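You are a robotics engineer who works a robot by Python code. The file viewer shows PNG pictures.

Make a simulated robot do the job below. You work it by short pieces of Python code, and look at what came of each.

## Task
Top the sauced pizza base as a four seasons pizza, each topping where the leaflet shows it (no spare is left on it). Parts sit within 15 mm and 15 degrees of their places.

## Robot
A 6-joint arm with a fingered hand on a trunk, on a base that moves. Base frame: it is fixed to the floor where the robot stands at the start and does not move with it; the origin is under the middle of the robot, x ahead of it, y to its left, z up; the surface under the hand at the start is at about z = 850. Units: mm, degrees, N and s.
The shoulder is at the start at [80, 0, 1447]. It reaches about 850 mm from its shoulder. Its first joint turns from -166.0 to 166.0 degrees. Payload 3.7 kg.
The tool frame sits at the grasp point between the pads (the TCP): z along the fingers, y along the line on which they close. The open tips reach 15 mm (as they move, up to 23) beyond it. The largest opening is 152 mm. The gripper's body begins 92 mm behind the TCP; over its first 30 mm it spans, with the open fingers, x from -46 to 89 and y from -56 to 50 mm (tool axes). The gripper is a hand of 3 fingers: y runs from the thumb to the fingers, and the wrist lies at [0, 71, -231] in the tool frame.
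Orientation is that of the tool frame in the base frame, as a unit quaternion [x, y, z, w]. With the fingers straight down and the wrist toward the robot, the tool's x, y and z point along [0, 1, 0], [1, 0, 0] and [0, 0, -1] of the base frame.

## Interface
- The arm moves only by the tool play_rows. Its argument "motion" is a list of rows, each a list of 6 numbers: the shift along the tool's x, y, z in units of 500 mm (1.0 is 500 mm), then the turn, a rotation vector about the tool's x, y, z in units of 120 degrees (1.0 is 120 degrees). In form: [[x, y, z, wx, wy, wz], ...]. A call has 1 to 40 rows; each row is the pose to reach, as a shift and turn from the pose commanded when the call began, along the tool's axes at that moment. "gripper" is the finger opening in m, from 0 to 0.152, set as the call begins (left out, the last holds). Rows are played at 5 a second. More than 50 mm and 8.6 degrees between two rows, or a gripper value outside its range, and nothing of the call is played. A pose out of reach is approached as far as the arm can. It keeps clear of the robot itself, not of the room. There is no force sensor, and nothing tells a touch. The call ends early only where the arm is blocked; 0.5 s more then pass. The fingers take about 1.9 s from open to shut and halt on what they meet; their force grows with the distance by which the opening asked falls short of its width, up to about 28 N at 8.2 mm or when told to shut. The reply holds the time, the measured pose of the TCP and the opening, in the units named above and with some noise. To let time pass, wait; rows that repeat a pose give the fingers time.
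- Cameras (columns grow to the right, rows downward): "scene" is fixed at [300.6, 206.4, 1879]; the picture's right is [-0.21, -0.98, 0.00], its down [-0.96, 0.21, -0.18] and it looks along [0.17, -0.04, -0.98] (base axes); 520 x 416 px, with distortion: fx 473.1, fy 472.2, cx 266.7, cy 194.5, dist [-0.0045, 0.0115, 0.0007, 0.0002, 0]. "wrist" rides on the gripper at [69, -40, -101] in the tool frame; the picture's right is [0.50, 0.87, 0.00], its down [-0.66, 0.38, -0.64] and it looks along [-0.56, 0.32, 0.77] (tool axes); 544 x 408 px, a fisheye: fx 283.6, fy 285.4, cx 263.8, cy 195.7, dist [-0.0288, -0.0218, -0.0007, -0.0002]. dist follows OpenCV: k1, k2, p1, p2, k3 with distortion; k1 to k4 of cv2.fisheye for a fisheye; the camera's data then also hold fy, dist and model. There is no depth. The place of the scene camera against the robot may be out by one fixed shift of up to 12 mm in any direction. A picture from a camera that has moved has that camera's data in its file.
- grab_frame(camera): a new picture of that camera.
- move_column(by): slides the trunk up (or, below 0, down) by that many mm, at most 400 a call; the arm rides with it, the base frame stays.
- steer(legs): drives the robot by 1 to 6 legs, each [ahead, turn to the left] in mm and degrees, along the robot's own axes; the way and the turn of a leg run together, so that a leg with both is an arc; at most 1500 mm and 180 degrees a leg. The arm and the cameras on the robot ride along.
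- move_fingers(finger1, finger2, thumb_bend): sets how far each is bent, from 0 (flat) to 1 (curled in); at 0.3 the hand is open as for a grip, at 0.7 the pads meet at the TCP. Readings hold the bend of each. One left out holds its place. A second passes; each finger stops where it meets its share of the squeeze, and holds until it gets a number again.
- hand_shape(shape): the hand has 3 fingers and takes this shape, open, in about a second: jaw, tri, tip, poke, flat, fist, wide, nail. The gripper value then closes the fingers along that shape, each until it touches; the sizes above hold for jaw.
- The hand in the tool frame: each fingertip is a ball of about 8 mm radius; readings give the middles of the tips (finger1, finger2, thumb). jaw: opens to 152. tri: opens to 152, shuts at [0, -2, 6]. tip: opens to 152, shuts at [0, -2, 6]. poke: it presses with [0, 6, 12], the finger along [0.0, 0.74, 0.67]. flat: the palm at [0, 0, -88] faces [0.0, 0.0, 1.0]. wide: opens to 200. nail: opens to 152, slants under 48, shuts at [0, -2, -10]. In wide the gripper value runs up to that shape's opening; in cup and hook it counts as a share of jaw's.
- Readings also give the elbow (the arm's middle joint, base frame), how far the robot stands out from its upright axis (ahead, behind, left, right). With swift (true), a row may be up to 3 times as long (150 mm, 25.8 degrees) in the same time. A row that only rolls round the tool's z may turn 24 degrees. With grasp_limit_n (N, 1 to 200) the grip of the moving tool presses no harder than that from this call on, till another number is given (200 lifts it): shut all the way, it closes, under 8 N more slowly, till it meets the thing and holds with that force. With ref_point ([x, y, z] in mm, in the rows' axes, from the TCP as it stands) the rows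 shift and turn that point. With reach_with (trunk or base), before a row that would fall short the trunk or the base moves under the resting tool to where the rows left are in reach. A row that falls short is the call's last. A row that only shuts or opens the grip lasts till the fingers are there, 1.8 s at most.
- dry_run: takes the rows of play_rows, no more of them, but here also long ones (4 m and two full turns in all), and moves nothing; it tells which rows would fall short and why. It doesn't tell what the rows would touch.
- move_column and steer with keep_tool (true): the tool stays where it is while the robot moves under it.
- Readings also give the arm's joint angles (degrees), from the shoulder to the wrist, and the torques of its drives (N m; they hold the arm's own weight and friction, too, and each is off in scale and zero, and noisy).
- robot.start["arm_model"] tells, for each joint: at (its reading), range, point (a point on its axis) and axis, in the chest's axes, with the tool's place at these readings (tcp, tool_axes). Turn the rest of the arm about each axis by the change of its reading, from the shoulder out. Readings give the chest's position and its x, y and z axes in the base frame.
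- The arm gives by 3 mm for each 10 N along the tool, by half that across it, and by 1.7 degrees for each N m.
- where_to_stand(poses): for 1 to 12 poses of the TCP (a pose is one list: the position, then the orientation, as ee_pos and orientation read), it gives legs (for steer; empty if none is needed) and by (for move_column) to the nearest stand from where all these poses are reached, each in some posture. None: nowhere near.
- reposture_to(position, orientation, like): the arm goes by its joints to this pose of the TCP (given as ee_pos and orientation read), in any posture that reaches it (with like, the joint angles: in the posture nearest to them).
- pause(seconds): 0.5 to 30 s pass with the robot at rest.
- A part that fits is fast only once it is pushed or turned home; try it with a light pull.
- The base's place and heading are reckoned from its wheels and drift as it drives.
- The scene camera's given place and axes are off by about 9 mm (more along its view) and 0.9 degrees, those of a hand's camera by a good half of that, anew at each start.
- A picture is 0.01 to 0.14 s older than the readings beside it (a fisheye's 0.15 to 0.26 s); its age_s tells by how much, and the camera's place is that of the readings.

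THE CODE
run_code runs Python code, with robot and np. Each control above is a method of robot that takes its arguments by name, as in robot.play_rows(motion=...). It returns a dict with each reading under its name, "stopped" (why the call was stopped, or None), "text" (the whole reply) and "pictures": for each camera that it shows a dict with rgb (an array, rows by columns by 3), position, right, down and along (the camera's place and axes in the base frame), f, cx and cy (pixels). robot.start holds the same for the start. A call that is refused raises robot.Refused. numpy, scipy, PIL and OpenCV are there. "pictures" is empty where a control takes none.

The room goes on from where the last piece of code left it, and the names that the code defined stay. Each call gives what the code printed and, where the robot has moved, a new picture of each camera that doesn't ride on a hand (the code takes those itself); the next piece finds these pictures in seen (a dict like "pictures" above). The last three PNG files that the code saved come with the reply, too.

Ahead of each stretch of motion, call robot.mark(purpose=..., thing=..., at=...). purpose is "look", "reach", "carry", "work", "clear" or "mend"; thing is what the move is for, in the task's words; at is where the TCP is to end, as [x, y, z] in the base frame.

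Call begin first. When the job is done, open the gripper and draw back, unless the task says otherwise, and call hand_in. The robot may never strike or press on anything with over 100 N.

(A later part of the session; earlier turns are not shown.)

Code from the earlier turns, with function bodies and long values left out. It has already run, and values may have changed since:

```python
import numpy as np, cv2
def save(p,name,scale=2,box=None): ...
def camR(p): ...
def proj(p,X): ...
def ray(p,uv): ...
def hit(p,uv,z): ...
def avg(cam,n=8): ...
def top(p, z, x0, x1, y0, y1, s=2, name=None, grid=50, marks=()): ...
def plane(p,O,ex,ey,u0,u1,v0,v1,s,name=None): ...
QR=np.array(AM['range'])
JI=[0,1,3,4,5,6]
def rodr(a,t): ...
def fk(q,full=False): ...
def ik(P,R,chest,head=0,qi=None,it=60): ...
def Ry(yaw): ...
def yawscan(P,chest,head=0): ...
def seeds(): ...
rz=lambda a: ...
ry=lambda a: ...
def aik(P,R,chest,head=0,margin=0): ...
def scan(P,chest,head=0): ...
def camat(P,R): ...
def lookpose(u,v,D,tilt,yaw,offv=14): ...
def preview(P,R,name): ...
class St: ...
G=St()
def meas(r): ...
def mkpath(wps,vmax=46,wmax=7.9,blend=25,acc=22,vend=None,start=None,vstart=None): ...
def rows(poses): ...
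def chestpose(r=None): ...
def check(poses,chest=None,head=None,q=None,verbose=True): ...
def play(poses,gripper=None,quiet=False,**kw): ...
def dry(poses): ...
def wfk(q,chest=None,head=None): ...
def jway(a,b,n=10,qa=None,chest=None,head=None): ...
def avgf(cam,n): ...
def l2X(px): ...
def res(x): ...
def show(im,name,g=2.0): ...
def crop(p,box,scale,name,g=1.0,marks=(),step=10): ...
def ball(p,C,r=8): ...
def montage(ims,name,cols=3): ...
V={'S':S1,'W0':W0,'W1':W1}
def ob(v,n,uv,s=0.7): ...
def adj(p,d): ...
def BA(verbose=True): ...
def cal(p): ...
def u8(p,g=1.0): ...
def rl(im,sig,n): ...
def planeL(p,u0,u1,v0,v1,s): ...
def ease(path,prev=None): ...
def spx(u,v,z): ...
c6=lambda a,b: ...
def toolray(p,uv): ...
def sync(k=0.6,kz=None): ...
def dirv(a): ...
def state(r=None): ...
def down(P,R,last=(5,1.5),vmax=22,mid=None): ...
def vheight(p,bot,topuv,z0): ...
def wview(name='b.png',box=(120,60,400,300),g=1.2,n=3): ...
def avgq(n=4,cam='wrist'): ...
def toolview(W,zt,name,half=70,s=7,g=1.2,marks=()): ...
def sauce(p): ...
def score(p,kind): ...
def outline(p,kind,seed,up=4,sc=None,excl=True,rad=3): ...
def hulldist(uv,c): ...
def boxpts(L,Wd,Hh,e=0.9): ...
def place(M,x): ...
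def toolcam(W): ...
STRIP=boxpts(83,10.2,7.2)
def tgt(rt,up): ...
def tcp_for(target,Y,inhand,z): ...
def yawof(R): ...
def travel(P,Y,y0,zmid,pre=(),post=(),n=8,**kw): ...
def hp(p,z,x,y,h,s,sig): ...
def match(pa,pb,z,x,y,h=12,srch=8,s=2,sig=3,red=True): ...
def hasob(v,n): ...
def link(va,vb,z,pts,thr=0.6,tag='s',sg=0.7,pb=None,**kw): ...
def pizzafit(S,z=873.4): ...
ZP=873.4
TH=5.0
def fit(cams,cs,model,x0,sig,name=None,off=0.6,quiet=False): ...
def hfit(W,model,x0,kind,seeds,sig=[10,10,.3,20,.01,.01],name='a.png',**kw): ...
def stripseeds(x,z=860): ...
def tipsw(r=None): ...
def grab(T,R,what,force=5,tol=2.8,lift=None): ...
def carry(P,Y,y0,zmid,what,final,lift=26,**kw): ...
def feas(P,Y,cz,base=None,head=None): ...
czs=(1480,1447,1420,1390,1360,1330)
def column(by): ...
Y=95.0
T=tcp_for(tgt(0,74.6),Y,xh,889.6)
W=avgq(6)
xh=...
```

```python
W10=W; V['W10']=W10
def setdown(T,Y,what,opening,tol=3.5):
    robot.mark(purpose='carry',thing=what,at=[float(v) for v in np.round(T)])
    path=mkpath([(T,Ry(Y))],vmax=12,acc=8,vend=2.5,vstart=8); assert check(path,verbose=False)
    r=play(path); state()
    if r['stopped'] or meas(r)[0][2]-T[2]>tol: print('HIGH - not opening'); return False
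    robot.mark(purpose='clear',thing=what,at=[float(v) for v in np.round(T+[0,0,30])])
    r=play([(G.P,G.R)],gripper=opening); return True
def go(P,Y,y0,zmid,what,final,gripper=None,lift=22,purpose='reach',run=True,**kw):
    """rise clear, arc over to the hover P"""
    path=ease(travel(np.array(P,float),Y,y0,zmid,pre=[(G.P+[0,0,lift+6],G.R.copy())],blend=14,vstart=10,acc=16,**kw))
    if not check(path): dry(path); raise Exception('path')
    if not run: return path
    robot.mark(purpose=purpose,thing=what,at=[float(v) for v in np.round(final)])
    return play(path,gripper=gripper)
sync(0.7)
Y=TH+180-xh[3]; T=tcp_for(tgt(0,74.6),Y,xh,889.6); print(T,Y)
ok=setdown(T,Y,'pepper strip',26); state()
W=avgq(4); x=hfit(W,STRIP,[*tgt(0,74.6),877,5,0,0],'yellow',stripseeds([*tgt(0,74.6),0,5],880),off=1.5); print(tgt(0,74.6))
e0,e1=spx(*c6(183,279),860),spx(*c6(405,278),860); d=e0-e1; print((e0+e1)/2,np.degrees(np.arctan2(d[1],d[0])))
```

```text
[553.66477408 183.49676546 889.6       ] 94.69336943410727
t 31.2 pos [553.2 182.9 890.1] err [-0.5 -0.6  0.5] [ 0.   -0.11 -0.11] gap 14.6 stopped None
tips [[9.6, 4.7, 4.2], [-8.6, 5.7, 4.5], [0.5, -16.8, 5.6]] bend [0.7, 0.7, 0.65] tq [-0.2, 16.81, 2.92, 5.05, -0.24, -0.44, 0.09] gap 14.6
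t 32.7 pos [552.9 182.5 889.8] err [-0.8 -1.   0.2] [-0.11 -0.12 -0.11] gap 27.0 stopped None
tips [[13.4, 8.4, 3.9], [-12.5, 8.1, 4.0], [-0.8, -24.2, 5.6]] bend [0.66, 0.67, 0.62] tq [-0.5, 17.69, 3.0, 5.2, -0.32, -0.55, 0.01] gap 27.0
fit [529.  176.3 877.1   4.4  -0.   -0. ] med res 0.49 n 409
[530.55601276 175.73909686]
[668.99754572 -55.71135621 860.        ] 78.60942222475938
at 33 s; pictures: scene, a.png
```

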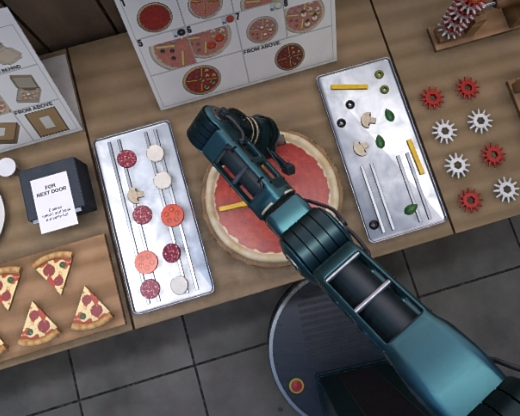

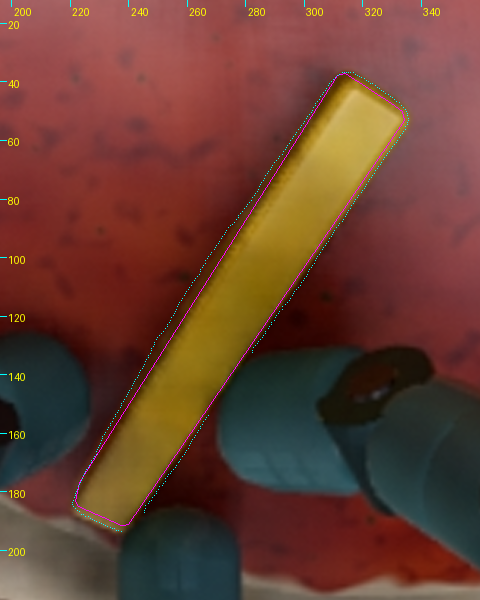

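```python
xs=[669,-55.7,857.3,78.6,0,0]; Y0=Y; Y=167.0
T=np.array([*xs[:2],0])+5.5*dirv(168.6); T[2]=900
r=go(T,Y,Y0,930,'pepper strip',[T[0],T[1],869],gripper=30); state()
W11=avgq(6); V['W11']=W11
x1=hfit(W11,STRIP,xs,'yellow',stripseeds(xs))
top(u8(cal(W11)),860,580,760,-160,20,5,'t.png',grid=10,marks=tipsw());
```

```text
n 14 q end [   4.   42.    0.   51.   -7.  -53. -169.] min [ -29.   37.    0.   40.  -40. -106. -169.] max [  4.  47.   0.  66.  -7. -53. -69.]
t 35.7 pos [663.  -54.2 900.2] err [-0.6  0.4  0.2] [ 0.11  0.23 -0.07] gap 29.7 stopped None
tips [[20.2, 10.6, 5.9], [-20.1, 12.0, 6.3], [-0.1, -23.2, 5.9]] bend [0.63, 0.62, 0.62] tq [-0.54, 17.67, 3.25, 6.09, -0.05, 0.25, 0.03] gap 29.7
fit [671.9 -58.7 857.3  79.4  -0.    0. ] med res 0.35 n 228
at 36 s; pictures: scene, a.png, t.png
```

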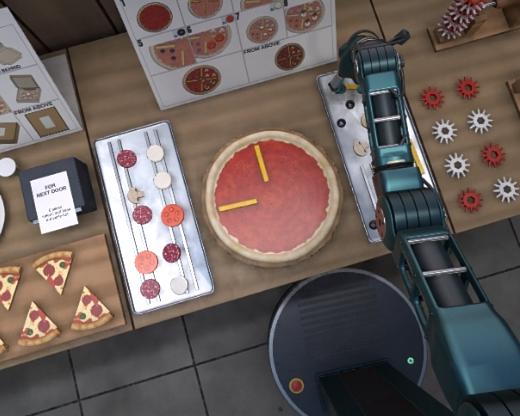

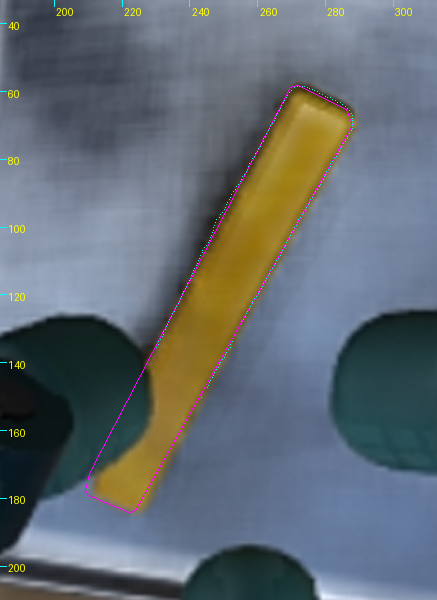

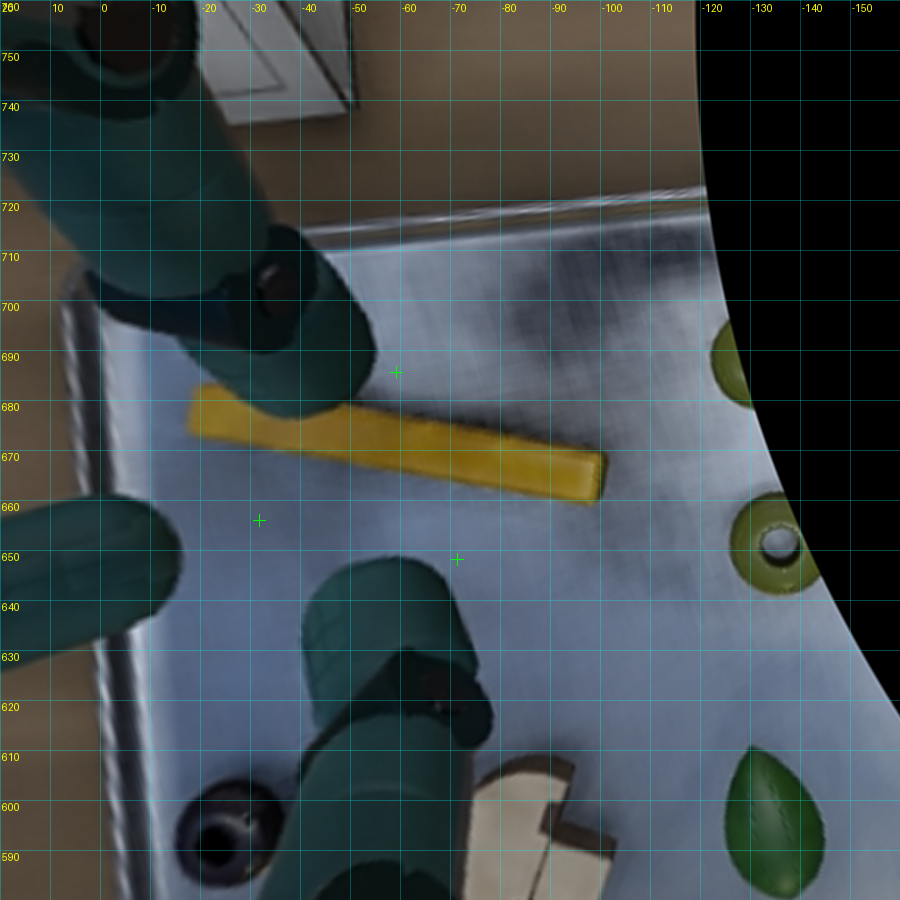

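```python
r=robot.pause(seconds=0.5); G.last=r; print(r['ee_pos'],r['orientation'])
W12=avgq(6)
x1b=hfit(W12,STRIP,xs,'yellow',stripseeds(xs))
print(W11['position'],W12['position'],W11['along'],W12['along'],W11['age_s'],W12['age_s'])
ga=cv2.cvtColor(u8(W11,1.5)['rgb'],cv2.COLOR_RGB2GRAY); gb=cv2.cvtColor(u8(W12,1.5)['rgb'],cv2.COLOR_RGB2GRAY)
p0=np.array([[270,58],[287,68],[*proj(cal(W11),np.array([651,-135,862.]))],[*proj(cal(W11),np.array([600,-133,857.]))]],np.float32)
p1,st,er=cv2.calcOpticalFlowPyrLK(ga,gb,p0.reshape(-1,1,2),None,winSize=(21,21),maxLevel=2); print((p1.reshape(-1,2)-p0).round(1))
S3=avgq(10,'scene')
for t,a in ((tgt(-74.6,0),92),(tgt(0,74.6),5)): hfit(S3,STRIP,[*t,877,a,0,0],'yellow',stripseeds([*t,0,a],880),name=None,off=0.8)
crop(W12,(0,0,544,408),3,'b.png',1.5,[proj(cal(W12),G.LM[n]) for n in G.LM],step=20);
```

```text
[662.9, -54.0, 900.5] [-0.621, 0.783, 0.002, -0.001]
fit [668.8 -56.4 857.3  78.5  -0.    0. ] med res 0.27 n 204
[ 686.9 -131.5 1000.9] [ 686.3 -131.4 1001.1] [-0.1903  0.6163 -0.7641] [-0.1879  0.617  -0.7641] 0.241 0.218
[[4.3 5.2]
 [4.9 5.5]
 [5.9 6.3]
 [4.  7.4]]
fit [449.3 246.  877.   90.7   0.   -0. ] med res 0.78 n 108
fit [530.7 177.3 877.    4.1   0.   -0. ] med res 0.15 n 108
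at 36 s; pictures: scene, a.png, b.png
```

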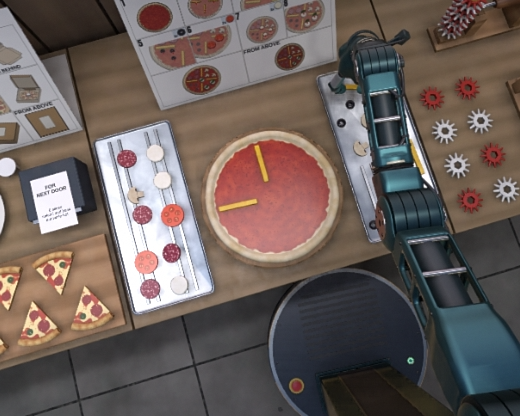

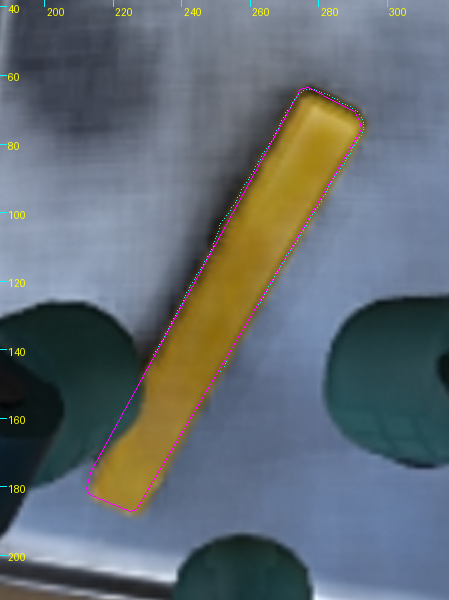

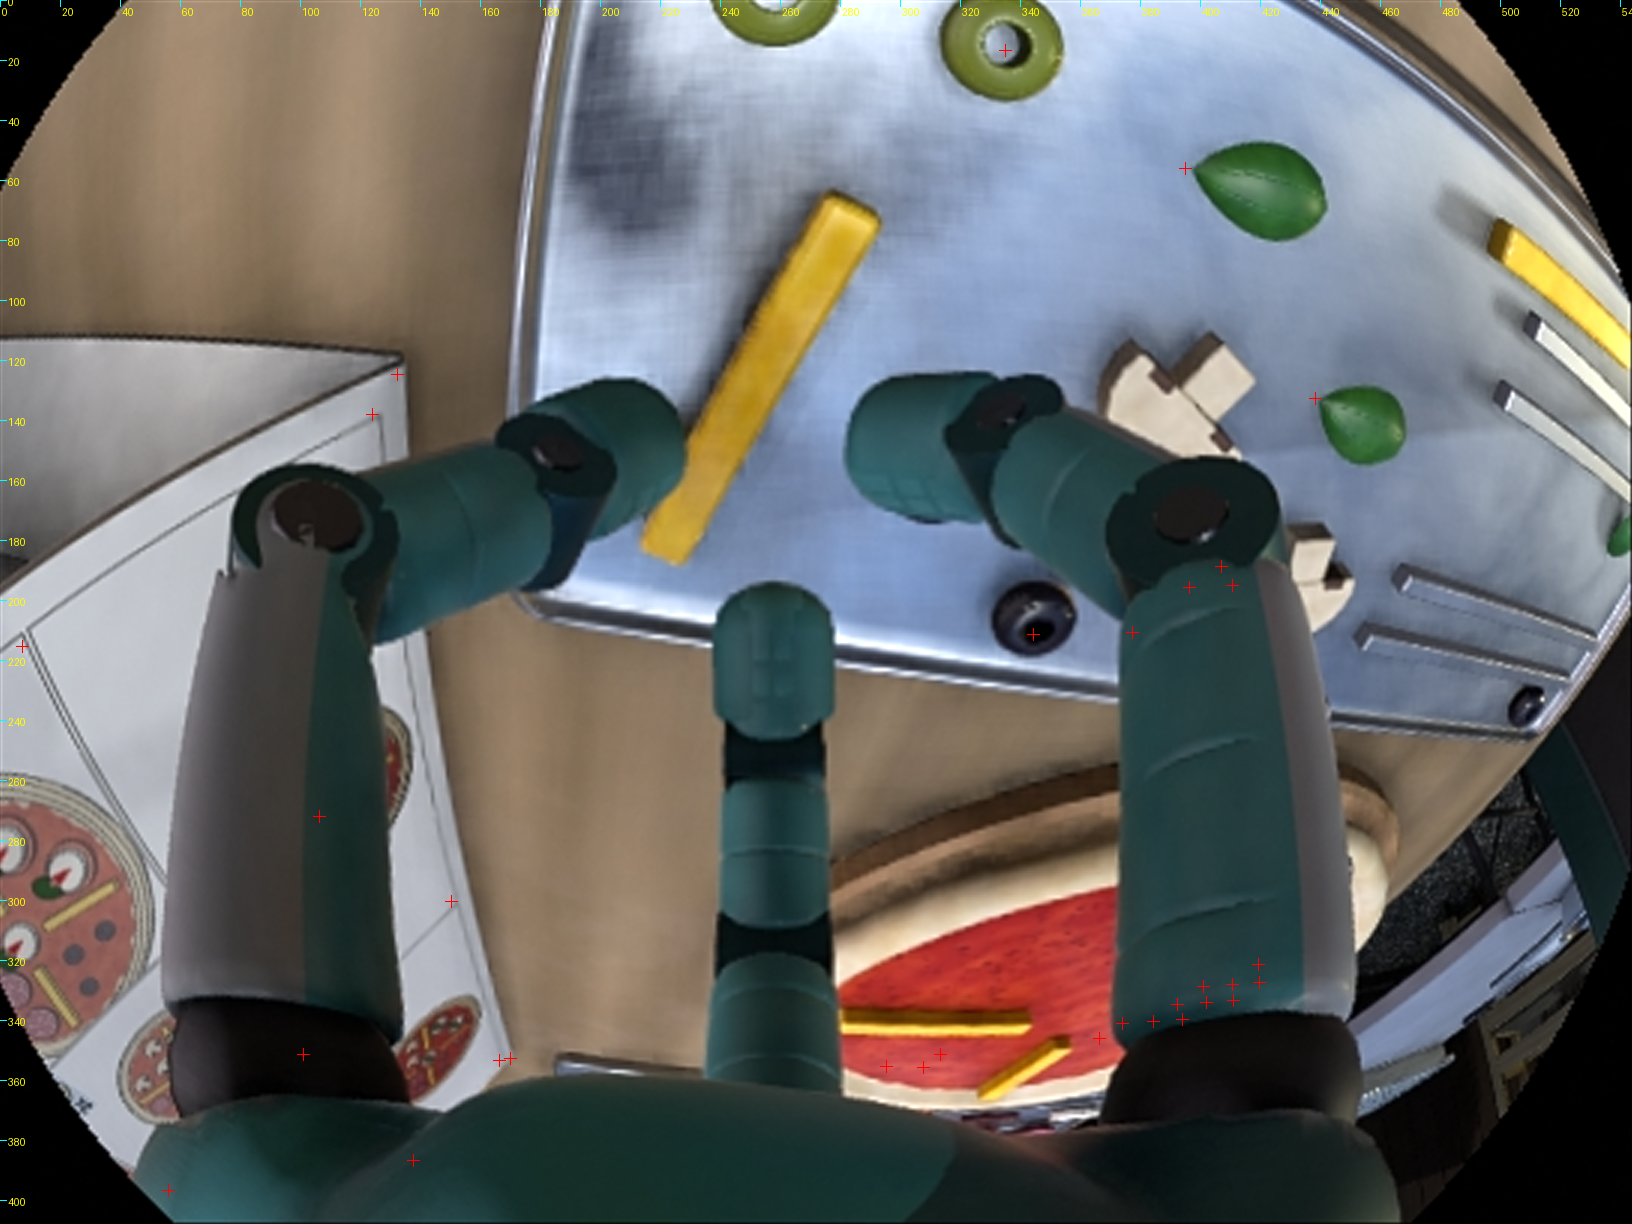

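```python
V['W12']=W12
def settle(n=6):
    G.last=robot.pause(seconds=0.5); return avgq(n)
sync(0.6)
T=np.array([*x1b[:2],0])+5.0*dirv(168.5); T[2]=868.3; Y=167.5
ok=grab(T,Ry(Y),'pepper strip')
W=avgq(4)
xh=fit([toolcam(W)],[outline(W,'yellow',[proj(toolcam(W),np.array([-5,25,-8.])),proj(toolcam(W),np.array([-5,-30,-8.]))])],STRIP,[-4.6,0,-12,90,0,0],[3,5,1,5,.01,.01],'a.png')
```

```text
t 37.1 pos [663.  -57.1 869.2] err [-0.9 -1.7  0.9] [ 0.16 -0.02 -0.09] gap 29.9 stopped None
tips [[18.8, 10.6, 6.1], [-20.1, 12.0, 6.3], [-0.1, -23.2, 5.9]] bend [0.63, 0.62, 0.62] tq [-0.11, 16.29, 3.04, 5.42, -0.1, 0.0, -0.01] gap 29.9
tips world [[648.6, -73.1, 863.1], [655.7, -34.8, 863.0], [685.7, -62.0, 863.3]]
t 37.8 pos [663.9 -55.6 870.7] err [-0.  -0.2  2.4] [ 0.07 -0.09 -0.25] gap 16.0 stopped None
tips [[14.6, 9.3, 5.5], [-15.1, 8.7, 6.5], [-0.3, -17.3, 6.4]] bend [0.65, 0.65, 0.66] tq [-0.27, 15.48, 2.83, 5.2, 0.14, -0.29, 0.04] gap 16.0
tips world [[651.6, -67.8, 865.2], [658.8, -38.9, 864.2], [680.8, -59.1, 864.3]]
fit [ -3.8  -0.9 -11.7  91.5  -0.    0. ] med res 0.4 n 207
at 38 s; pictures: scene, a.png
```

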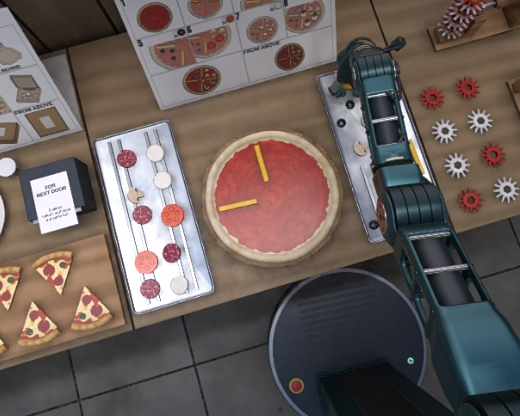

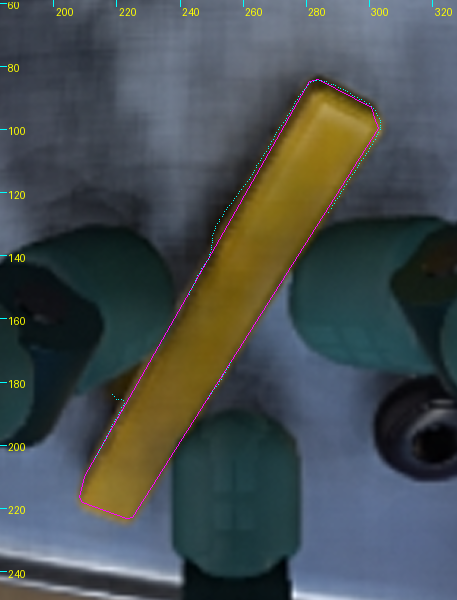

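```python
def land(T,R,h=16):
    return [(T+[0,0,k],R) for k in (h*0.5,h*0.15,0)]
def carry_path(T,Y,y0,zmid,lift=26,h=18,via=None,**kw):
    p0=G.P.copy(); T=np.array(T,float)
    first=[(p0+[0,0,k],G.R.copy()) for k in (7,15)]
    keep=(G.P,G.R); G.P=first[-1][0]; pre=[(p0+[0,0,lift+8],G.R.copy())]
    if via is None: rest=travel(T+[0,0,h+10],Y,y0,zmid,pre=pre,post=[(T+[0,0,7],Ry(Y))],blend=14,vstart=12,acc=16,vend=9,**kw)
    else: rest=mkpath(pre+via+[(T+[0,0,7],Ry(Y))],blend=14,vstart=12,acc=16,vend=9,**kw)
    G.P,G.R=keep
    return first+rest+[(T+[0,0,2],Ry(Y)),(T,Ry(Y))]
def put(path,what,opening,tol=3.5,mingap=None):
    if not check(path): dry(path); raise Exception('path')
    T=path[-1][0]; robot.mark(purpose='carry',thing=what,at=[float(v) for v in np.round(T)])
    while len(path)>40: play(path[:30]); path=path[30:]
    r=play(path); state()
    if r['stopped'] or meas(r)[0][2]-T[2]>tol: print('HIGH - not opening'); return False
    if mingap and r['finger_gap']<mingap: print('EMPTY?'); return False
    if opening is None: return True
    return release(what,opening)
def release(what,opening):
    robot.mark(purpose='clear',thing=what,at=[float(v) for v in np.round(G.P+[0,0,30])])
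    r=play([(G.P,G.R)],gripper=opening); print('tips',r['fingertips']); return True
Y0=Y; Y=TH+90+180-91.0; T=tcp_for(tgt(74.6,0),Y,[-5,-0.9],889.8); print(Y,T)
path=carry_path(T,Y,Y0,925); print([p.round().tolist() for p,_ in path])
ok=put(path,'pepper strip',26,mingap=6)
W=avgq(4); x=hfit(W,STRIP,[*tgt(74.6,0),877,95,0,0],'yellow',stripseeds([*tgt(74.6,0),0,95],880),off=1.5); print(tgt(74.6,0))
crop(W,(0,0,544,408),2.5,'b.png',1.3,step=20);
```

```text
184.0 [457.81666726  93.67456396 889.8       ]
[[664.0, -55.0, 875.0], [664.0, -55.0, 883.0], [664.0, -55.0, 894.0], [649.0, -44.0, 908.0], [618.0, -22.0, 917.0], [585.0, 2.0, 923.0], [551.0, 26.0, 925.0], [518.0, 50.0, 926.0], [487.0, 73.0, 924.0], [465.0, 89.0, 919.0], [458.0, 94.0, 905.0], [458.0, 94.0, 897.0], [458.0, 94.0, 892.0], [458.0, 94.0, 890.0]]
row 4 no ik [618. -22. 917.]
row 5 no ik [585.   2. 923.]
row 6 no ik [551.  26. 925.]
row 7 jump [   3.   38.    0.   60.   -6.  -58. -171.] [  -8.   15.    0.  102.   -6.  -78. -172.]
n 14 q end [ -16.    5.    0.  108.   -8.  -74. -168.] min [ -16.    5.    0.   43.   -8.  -79. -172.] max [   4.   43.    0.  111.   -6.  -46. -168.]
every row is in reach
fingertips at the last pose, as now bent (base frame): [[450.0, 77.0, 883.0], [448.0, 107.0, 882.0], [475.0, 94.0, 882.0]]
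Traceback (most recent call last):
  File "code48", line 26, in <module>
    ok=put(path,'pepper strip',26,mingap=6)
  File "code48", line 13, in put
    if not check(path): dry(path); raise Exception('path')
                                   ^^^^^^^^^^^^^^^^^^^^^^^
Exception: path
at 38 s; pictures: scene
```

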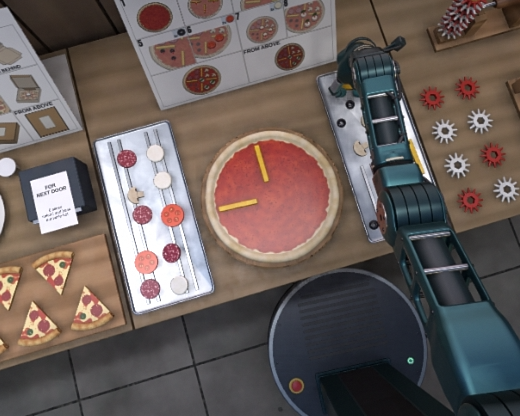

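```python
def shoulder():
    c,h=chestpose(); return c+79.9*dirv(h)
def azim(p):
    s=shoulder(); return np.degrees(np.arctan2(p[1]-s[1],p[0]-s[0]))
def travel(P,Y,y0,zmid,pre=(),post=(),n=10,**kw):
    a=pre[-1][0] if pre else G.P; P=np.array(P,float); wp=list(pre); s0,s1=y0-azim(a),Y-azim(P)
    for t in np.arange(1,n+1)/n:
        p=a+t*(P-a); p[2]+=max(0,zmid-(a[2]+P[2])/2)*np.sin(np.pi*t)**0.6 if t<1 else 0
        wp.append((p,Ry(azim(p)+s0+t*(s1-s0))))
    return mkpath(wp+list(post),**kw)
path=carry_path(T,Y,Y0,922)
ok=put(path,'pepper strip',26,mingap=6)
W=avgq(4); x=hfit(W,STRIP,[*tgt(74.6,0),877,95,0,0],'yellow',stripseeds([*tgt(74.6,0),0,95],880),off=1.5); print(tgt(74.6,0))
crop(W,(0,0,544,408),2.5,'b.png',1.3,step=20);
```

```text
n 14 q end [ -16.    5.    0.  108.   -8.  -74. -168.] min [ -16.    5.    0.   43.   -8.  -79. -170.] max [   4.   43.    0.  111.   -6.  -46. -168.]
t 40.9 pos [457.2  91.  892. ] err [-0.6 -2.7  2.2] [-0.15 -0.49  0.13] gap 15.1 stopped None
tips [[10.3, 6.0, 4.2], [-7.2, 4.2, 3.5], [-0.5, -14.9, 5.6]] bend [0.69, 0.71, 0.66] tq [-0.32, 6.56, 2.98, 2.99, 0.21, -0.29, 0.05] gap 15.1
t 42.0 pos [458.4  92.3 889.1] err [ 0.6 -1.4 -0.7] [-0.16 -0.17  0.13] gap 26.2 stopped None
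tips [[18.0, 10.0, 6.4], [-19.1, 11.5, 6.5], [0.5, -21.3, 6.2]]
fit [458.3  93.6 877.   95.4  -0.    0. ] med res 1.09 n 338
[462.74170669  94.92115398]
at 42 s; pictures: scene, a.png, b.png
```

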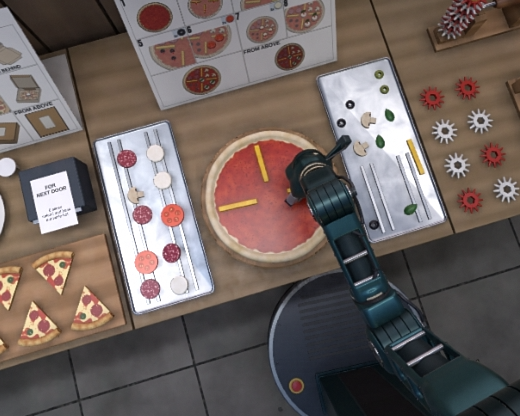

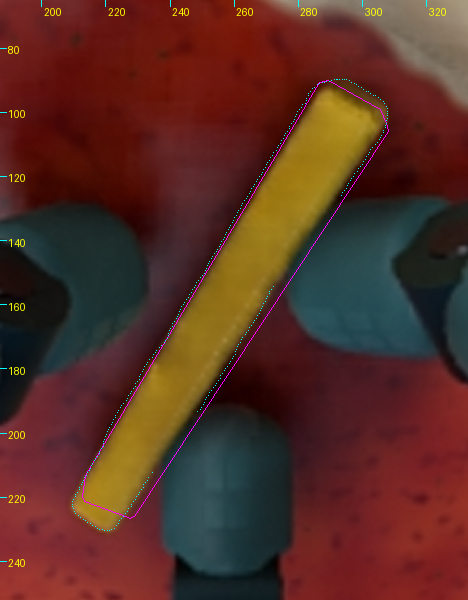

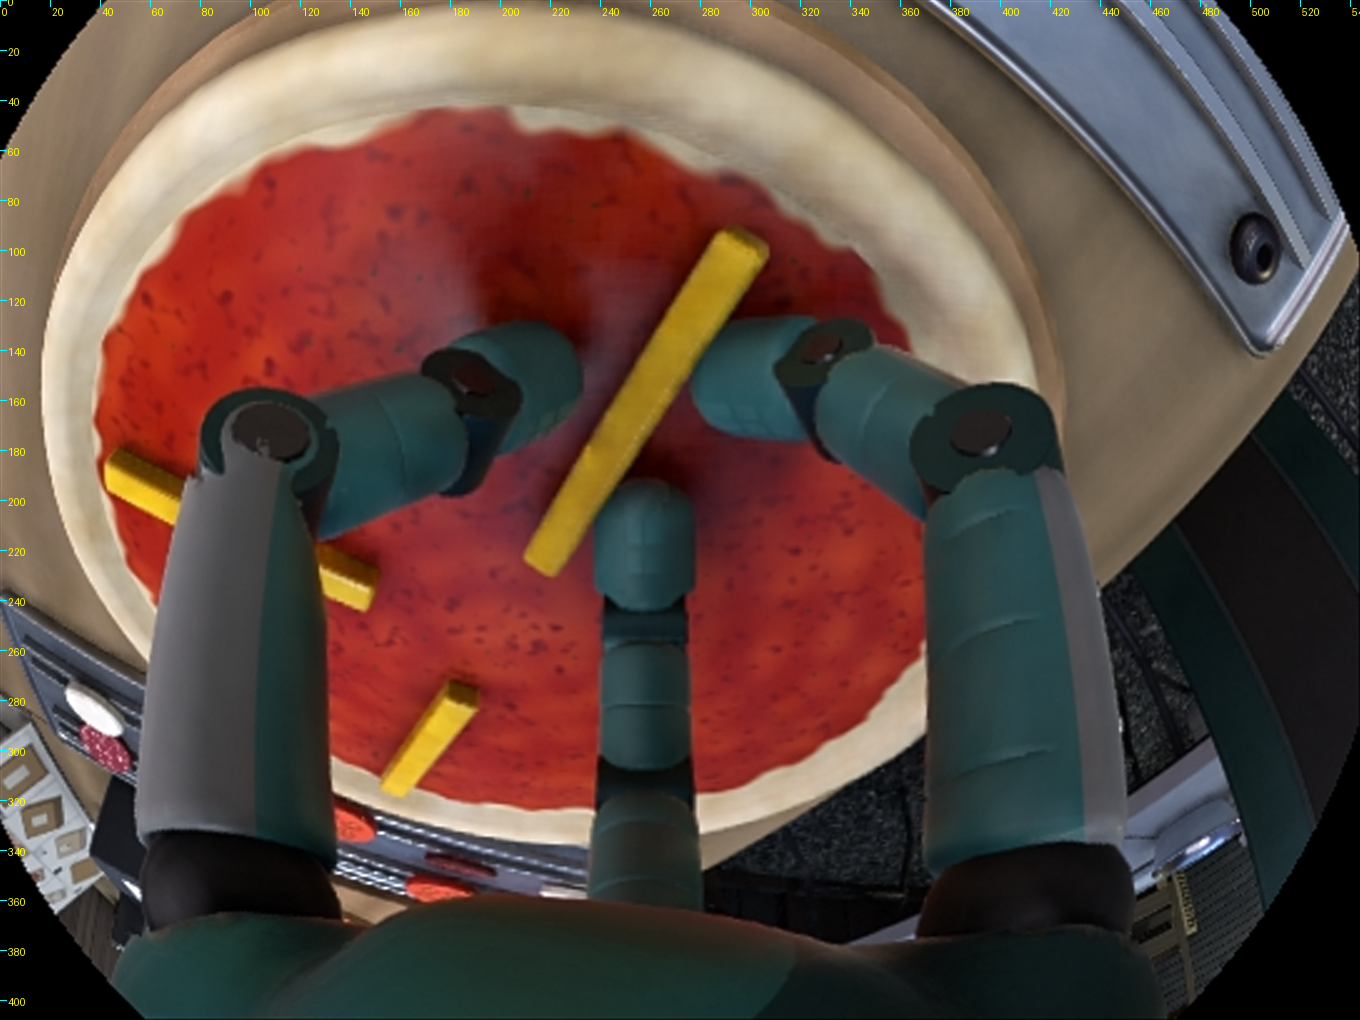

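```python
W13=avgq(12)
montage([crop(W13,(265,75,325,135),14,None,1.4),crop(W13,(195,185,255,245),14,None,1.4)],'b.png',2)
c=outline(W13,'yellow',proj(cal(W13),np.array(stripseeds([458.3,93.6,0,95.4],880))))
for roll in (0,45,90,-45):
    zc=ZP+(7.2*abs(np.cos(np.radians(roll)))+10.2*abs(np.sin(np.radians(roll))))/2
    fit([cal(W13)],[c],STRIP,[459,94,zc,95,0,roll],[10,10,.5,20,.01,10],'a.png',off=1.5)
```

```text
fit [458.7  93.6 877.   95.2  -0.   14.1] med res 1.03 n 339
fit [459.9  92.7 879.6  95.   -0.   88.1] med res 0.32 n 339
fit [459.7  93.  878.7  94.9  -0.   90.2] med res 0.48 n 339
fit [459.6  92.7 879.6  95.2  -0.  -58.7] med res 0.31 n 339
at 42 s; pictures: b.png, a.png
```

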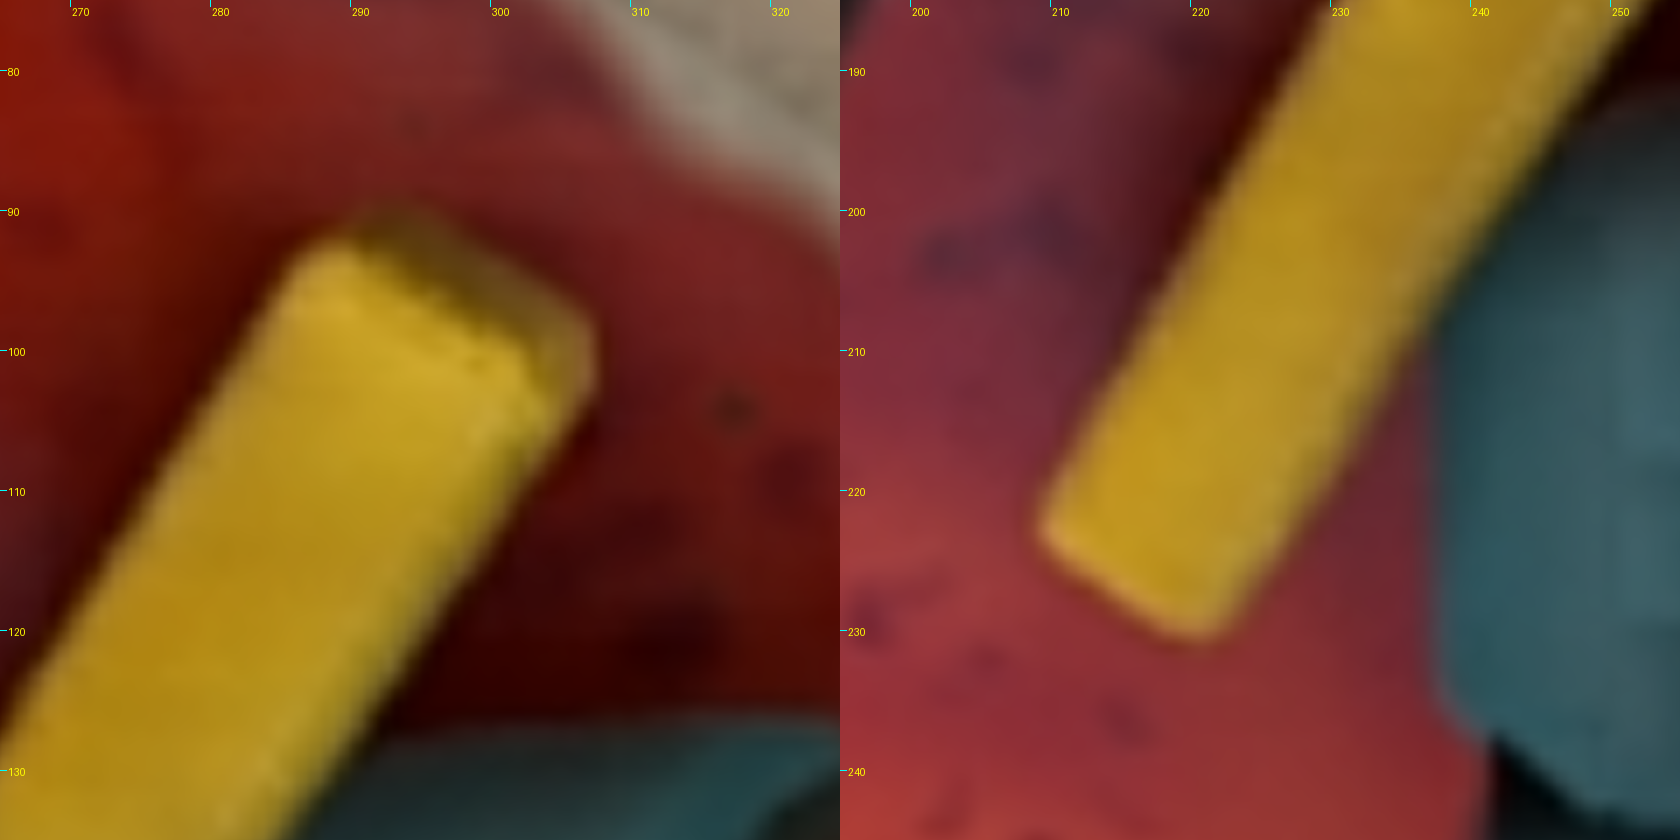

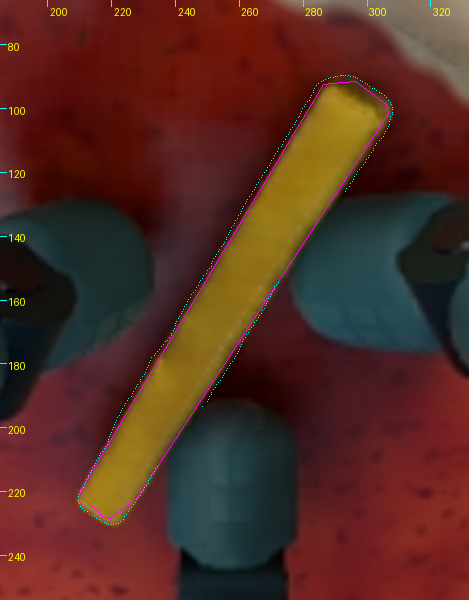

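```python
W13=settle(12); state()
montage([crop(W13,(265,75,325,135),14,None,1.4),crop(W13,(195,185,255,245),14,None,1.4)],'b.png',2)
c=outline(W13,'yellow',proj(cal(W13),np.array(stripseeds([458.3,93.6,0,95.4],880))))
for roll in (-45,90,0):
    zc=ZP+(7.2*abs(np.cos(np.radians(roll)))+10.2*abs(np.sin(np.radians(roll))))/2
    fit([cal(W13)],[c],STRIP,[459,94,zc,95,0,roll],[10,10,.5,20,.01,10],'a.png',off=1.5)
crop(W13,(150,60,370,260),6,'c.png',1.4,step=20);
```

```text
tips [[18.0, 10.0, 6.4], [-19.1, 11.5, 6.5], [0.5, -21.3, 6.2]] bend [0.64, 0.63, 0.63] tq [-0.7, 8.57, 3.24, 5.23, 0.14, 0.01, 0.15] gap 25.9
fit [459.5  92.5 879.5  95.3   0.  -59.6] med res 0.28 n 334
fit [459.5  92.8 878.7  95.   -0.   91.2] med res 0.47 n 334
fit [458.5  93.5 877.   95.3  -0.   14.1] med res 0.98 n 334
at 42 s; pictures: scene, b.png, a.png, c.png
```

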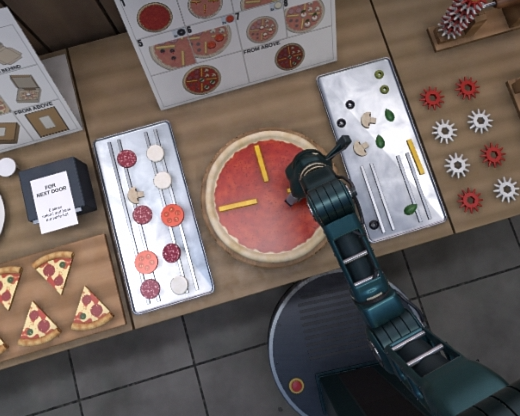

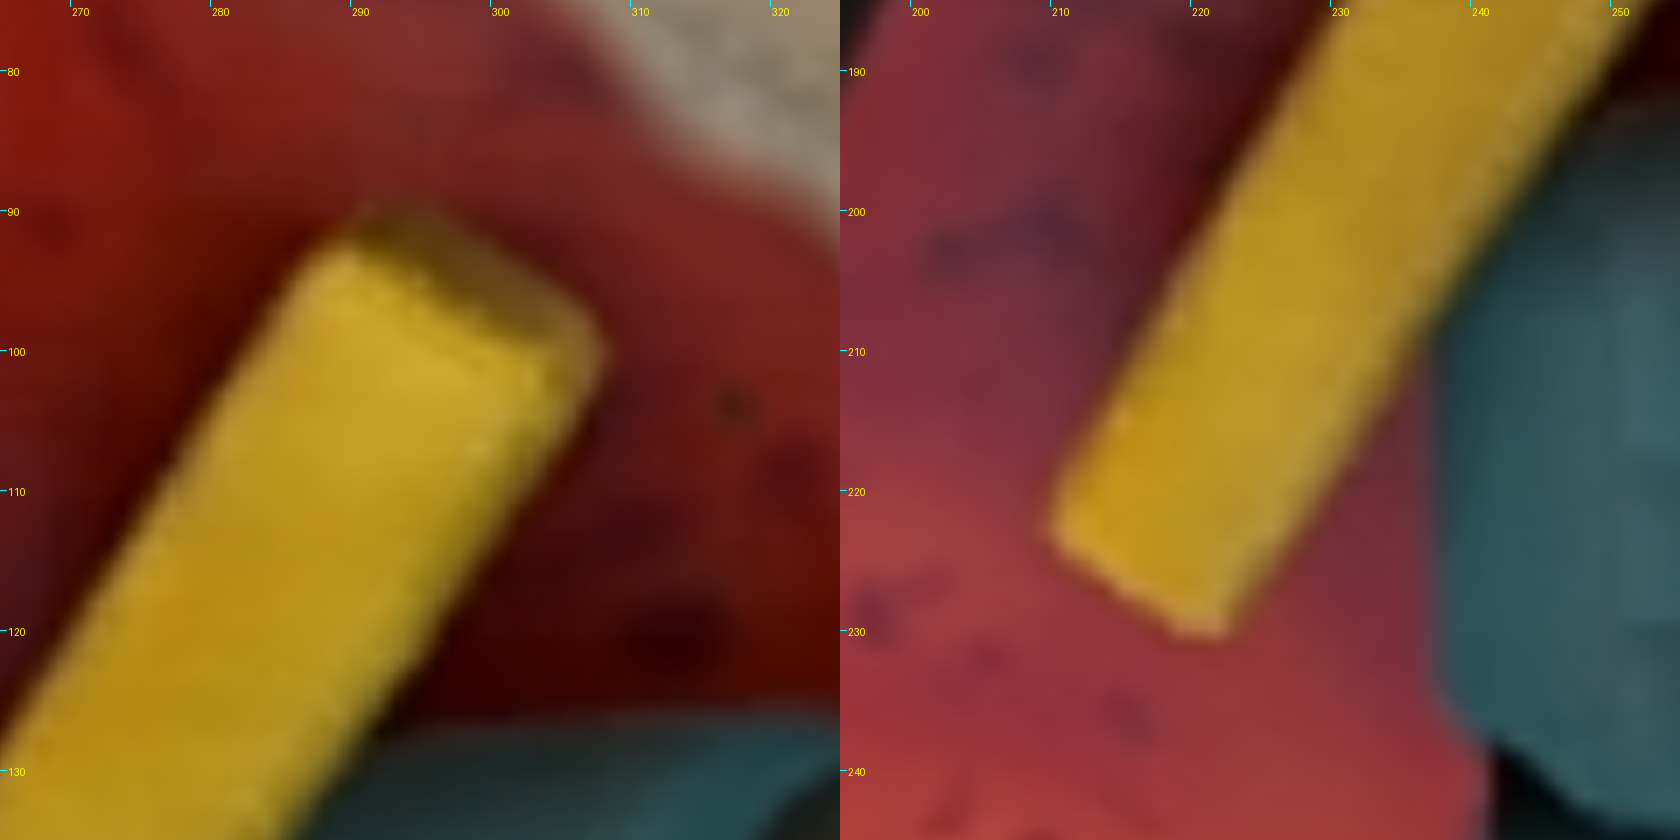

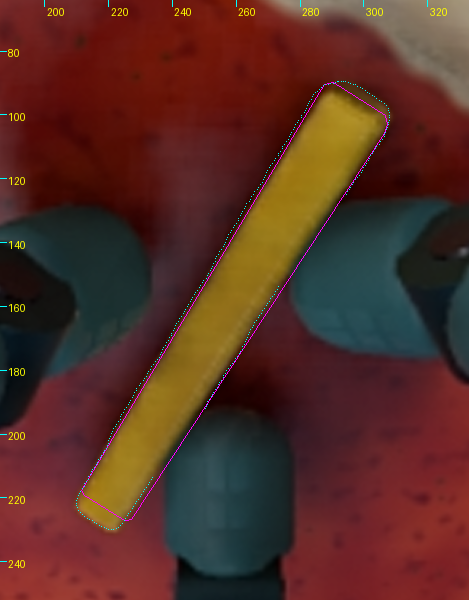

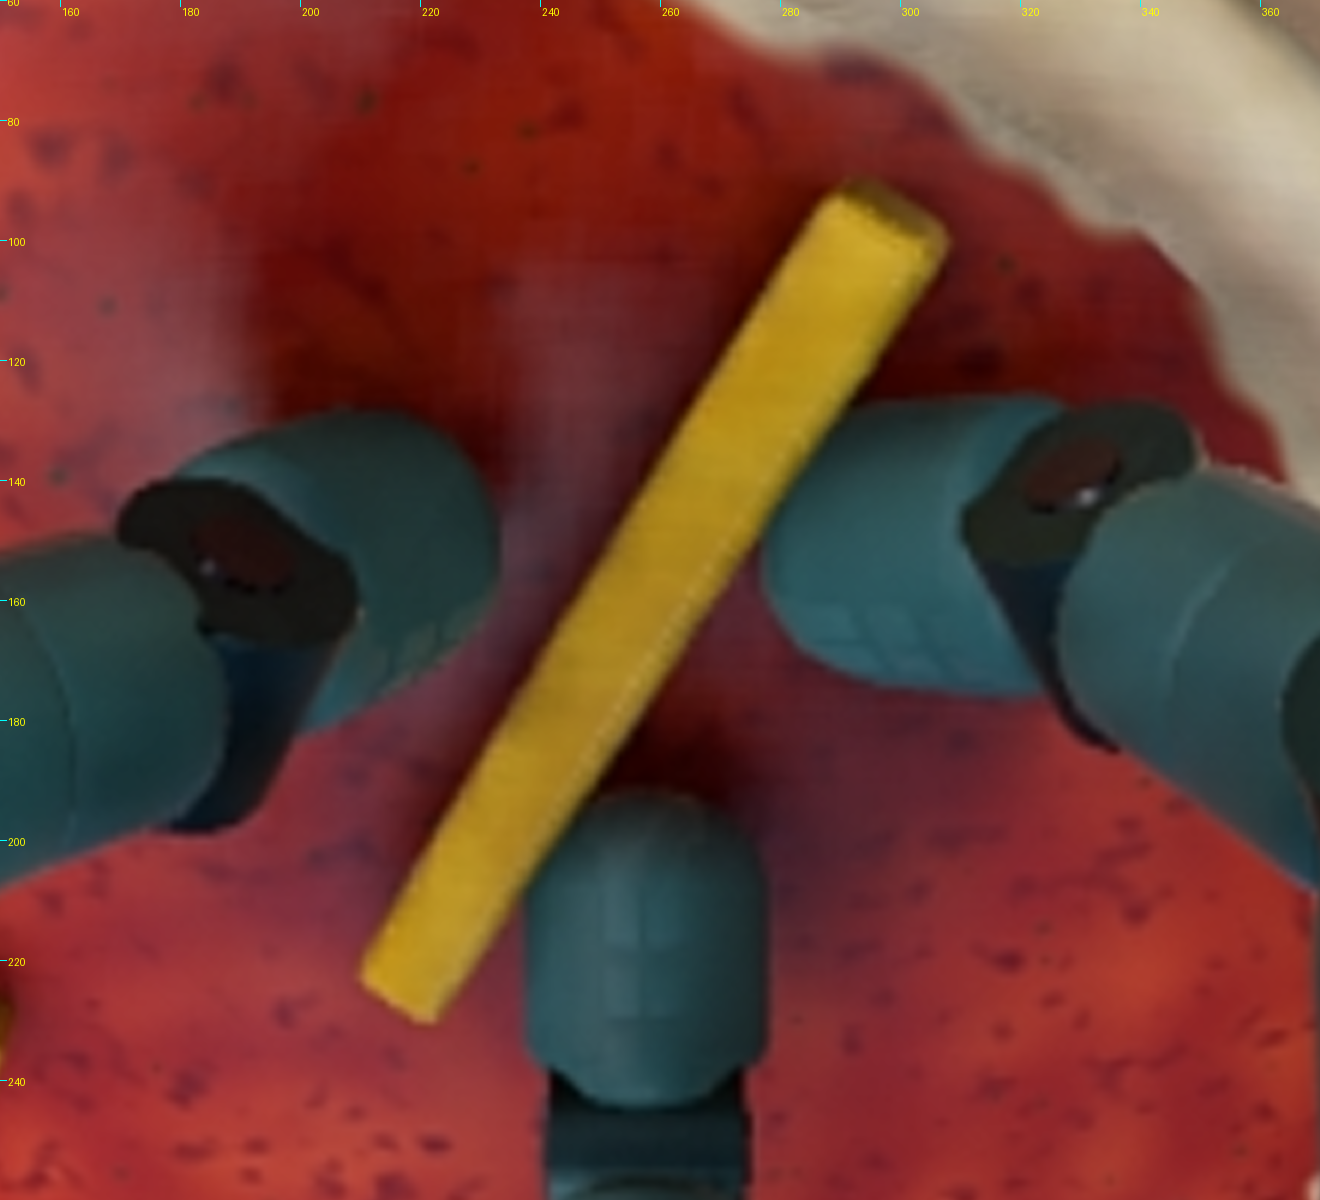

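```python
T=G.P-4.5*dirv(Y)+[0,0,1.0]
robot.mark(purpose='mend',thing='pepper strip',at=[float(v) for v in T.round()])
r=play([(G.P+0.55*(T-G.P),G.R),(T,G.R)]); state()
W13=settle(8)
c=outline(W13,'yellow',proj(cal(W13),np.array(stripseeds([462,93.6,0,95.4],880))))
for roll in (-45,90,0):
    zc=ZP+(7.2*abs(np.cos(np.radians(roll)))+10.2*abs(np.sin(np.radians(roll))))/2
    x=fit([cal(W13)],[c],STRIP,[459,94,zc,95,0,roll],[10,10,.5,20,.01,10],'a.png',off=1.5)
crop(W13,(150,60,370,260),6,'c.png',1.4,step=20);
```

```text
t 43.2 pos [461.3  92.3 890.4] err [-1.  -1.7 -0.4] [0.  0.  0.3] gap 24.9 stopped None
tips [[20.0, 11.6, 6.3], [-18.9, 11.1, 7.3], [-0.4, -22.8, 6.4]] bend [0.62, 0.63, 0.63] tq [-0.03, 9.46, 2.96, 5.06, -0.08, 0.42, -0.04] gap 24.9
fit [463.3  93.6 879.5  94.7   0.  -58.2] med res 0.29 n 333
fit [463.4  93.8 878.6  94.4  -0.   91.2] med res 0.45 n 333
fit [462.4  94.5 877.   94.7  -0.   14.7] med res 0.81 n 333
at 44 s; pictures: scene, a.png, c.png
```

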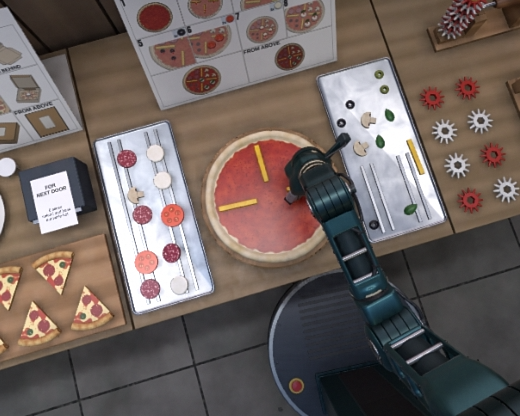

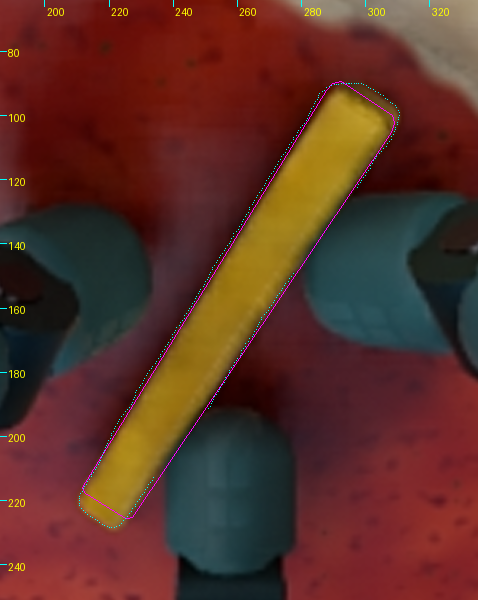

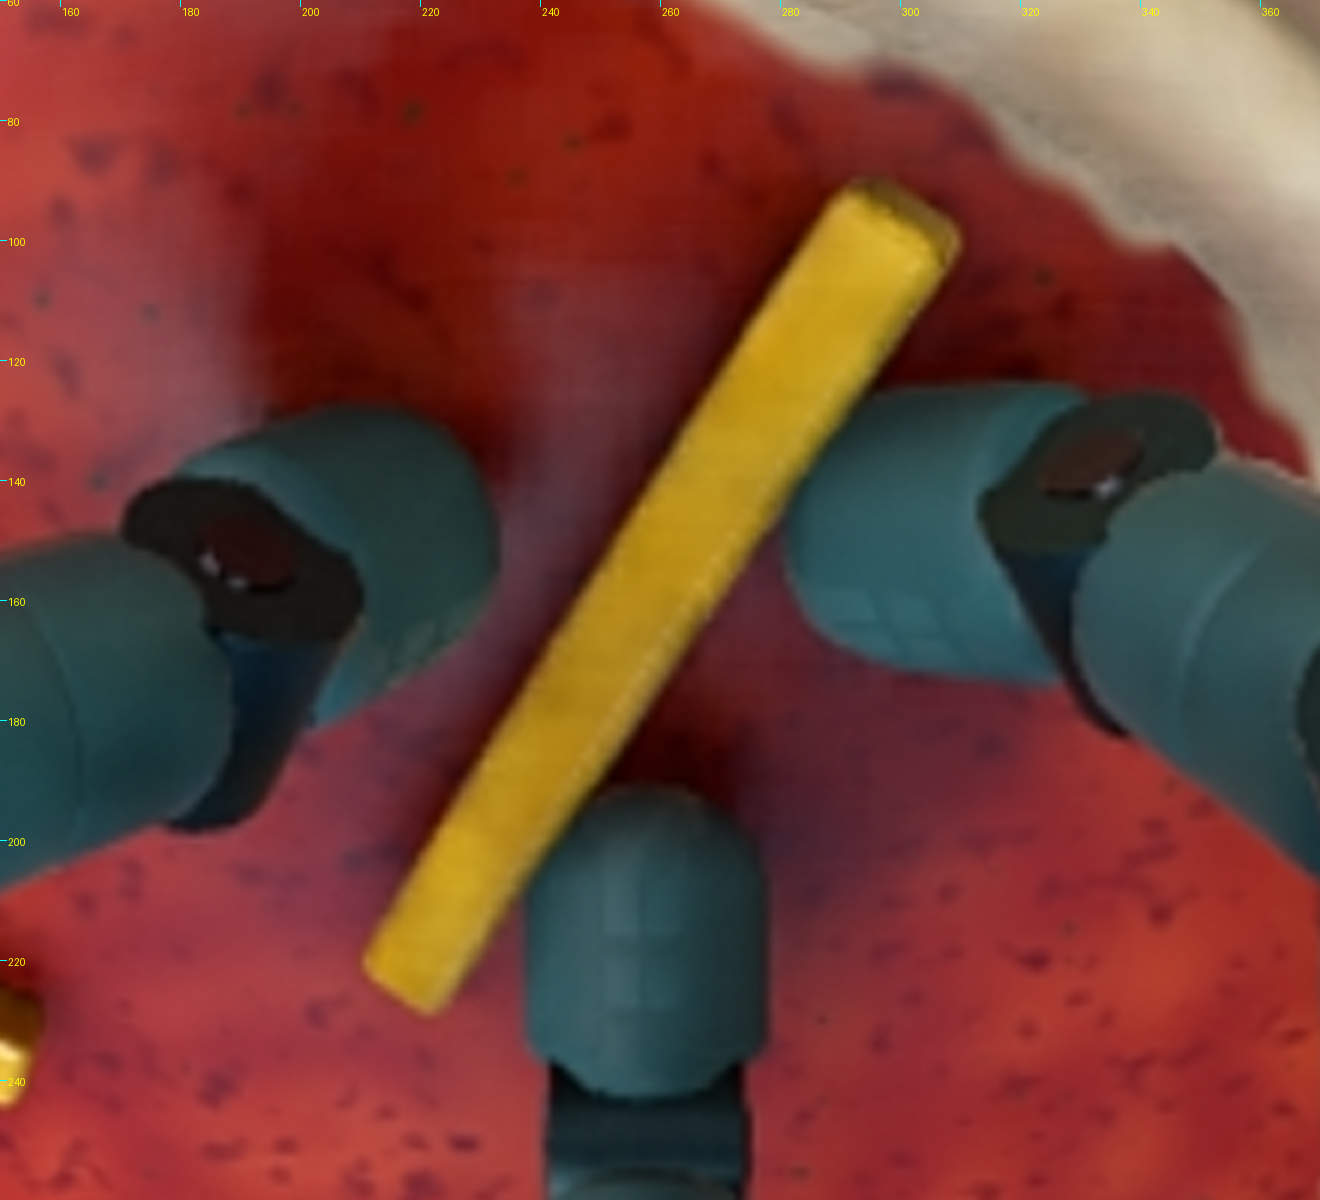

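```python
T=G.P-4.6*dirv(Y)+[0,0,4.2]
robot.mark(purpose='mend',thing='pepper strip',at=[float(v) for v in T.round()])
r=play([(G.P+0.5*(T-G.P),G.R),(T,G.R)]); state()
W13=settle(8)
c=outline(W13,'yellow',proj(cal(W13),np.array(stripseeds([466,93.6,0,95.4],880))))
for roll in (-45,90,0):
    zc=ZP+(7.2*abs(np.cos(np.radians(roll)))+10.2*abs(np.sin(np.radians(roll))))/2
    x=fit([cal(W13)],[c],STRIP,[465,94,zc,95,0,roll],[10,10,.5,20,.01,10],'a.png',off=1.5)
crop(W13,(150,60,370,260),6,'c.png',1.4,step=20);
```

```text
t 44.6 pos [465.3  93.2 893.3] err [-1.6 -1.1 -1.7] [-0.16 -0.01  0.05] gap 24.9 stopped None
tips [[18.8, 11.1, 6.0], [-17.3, 11.0, 5.9], [-0.3, -20.9, 7.0]] bend [0.63, 0.63, 0.64] tq [0.09, 9.38, 3.19, 6.25, -0.07, 0.08, 0.08] gap 24.9
fit [473.1  94.7 879.4  94.6   0.  -33.4] med res 0.56 n 368
fit [473.   94.9 878.5  94.3   0.   66.3] med res 0.62 n 368
fit [472.5  95.3 877.1  94.6   0.   23.2] med res 0.55 n 368
at 45 s; pictures: scene, a.png, c.png
```

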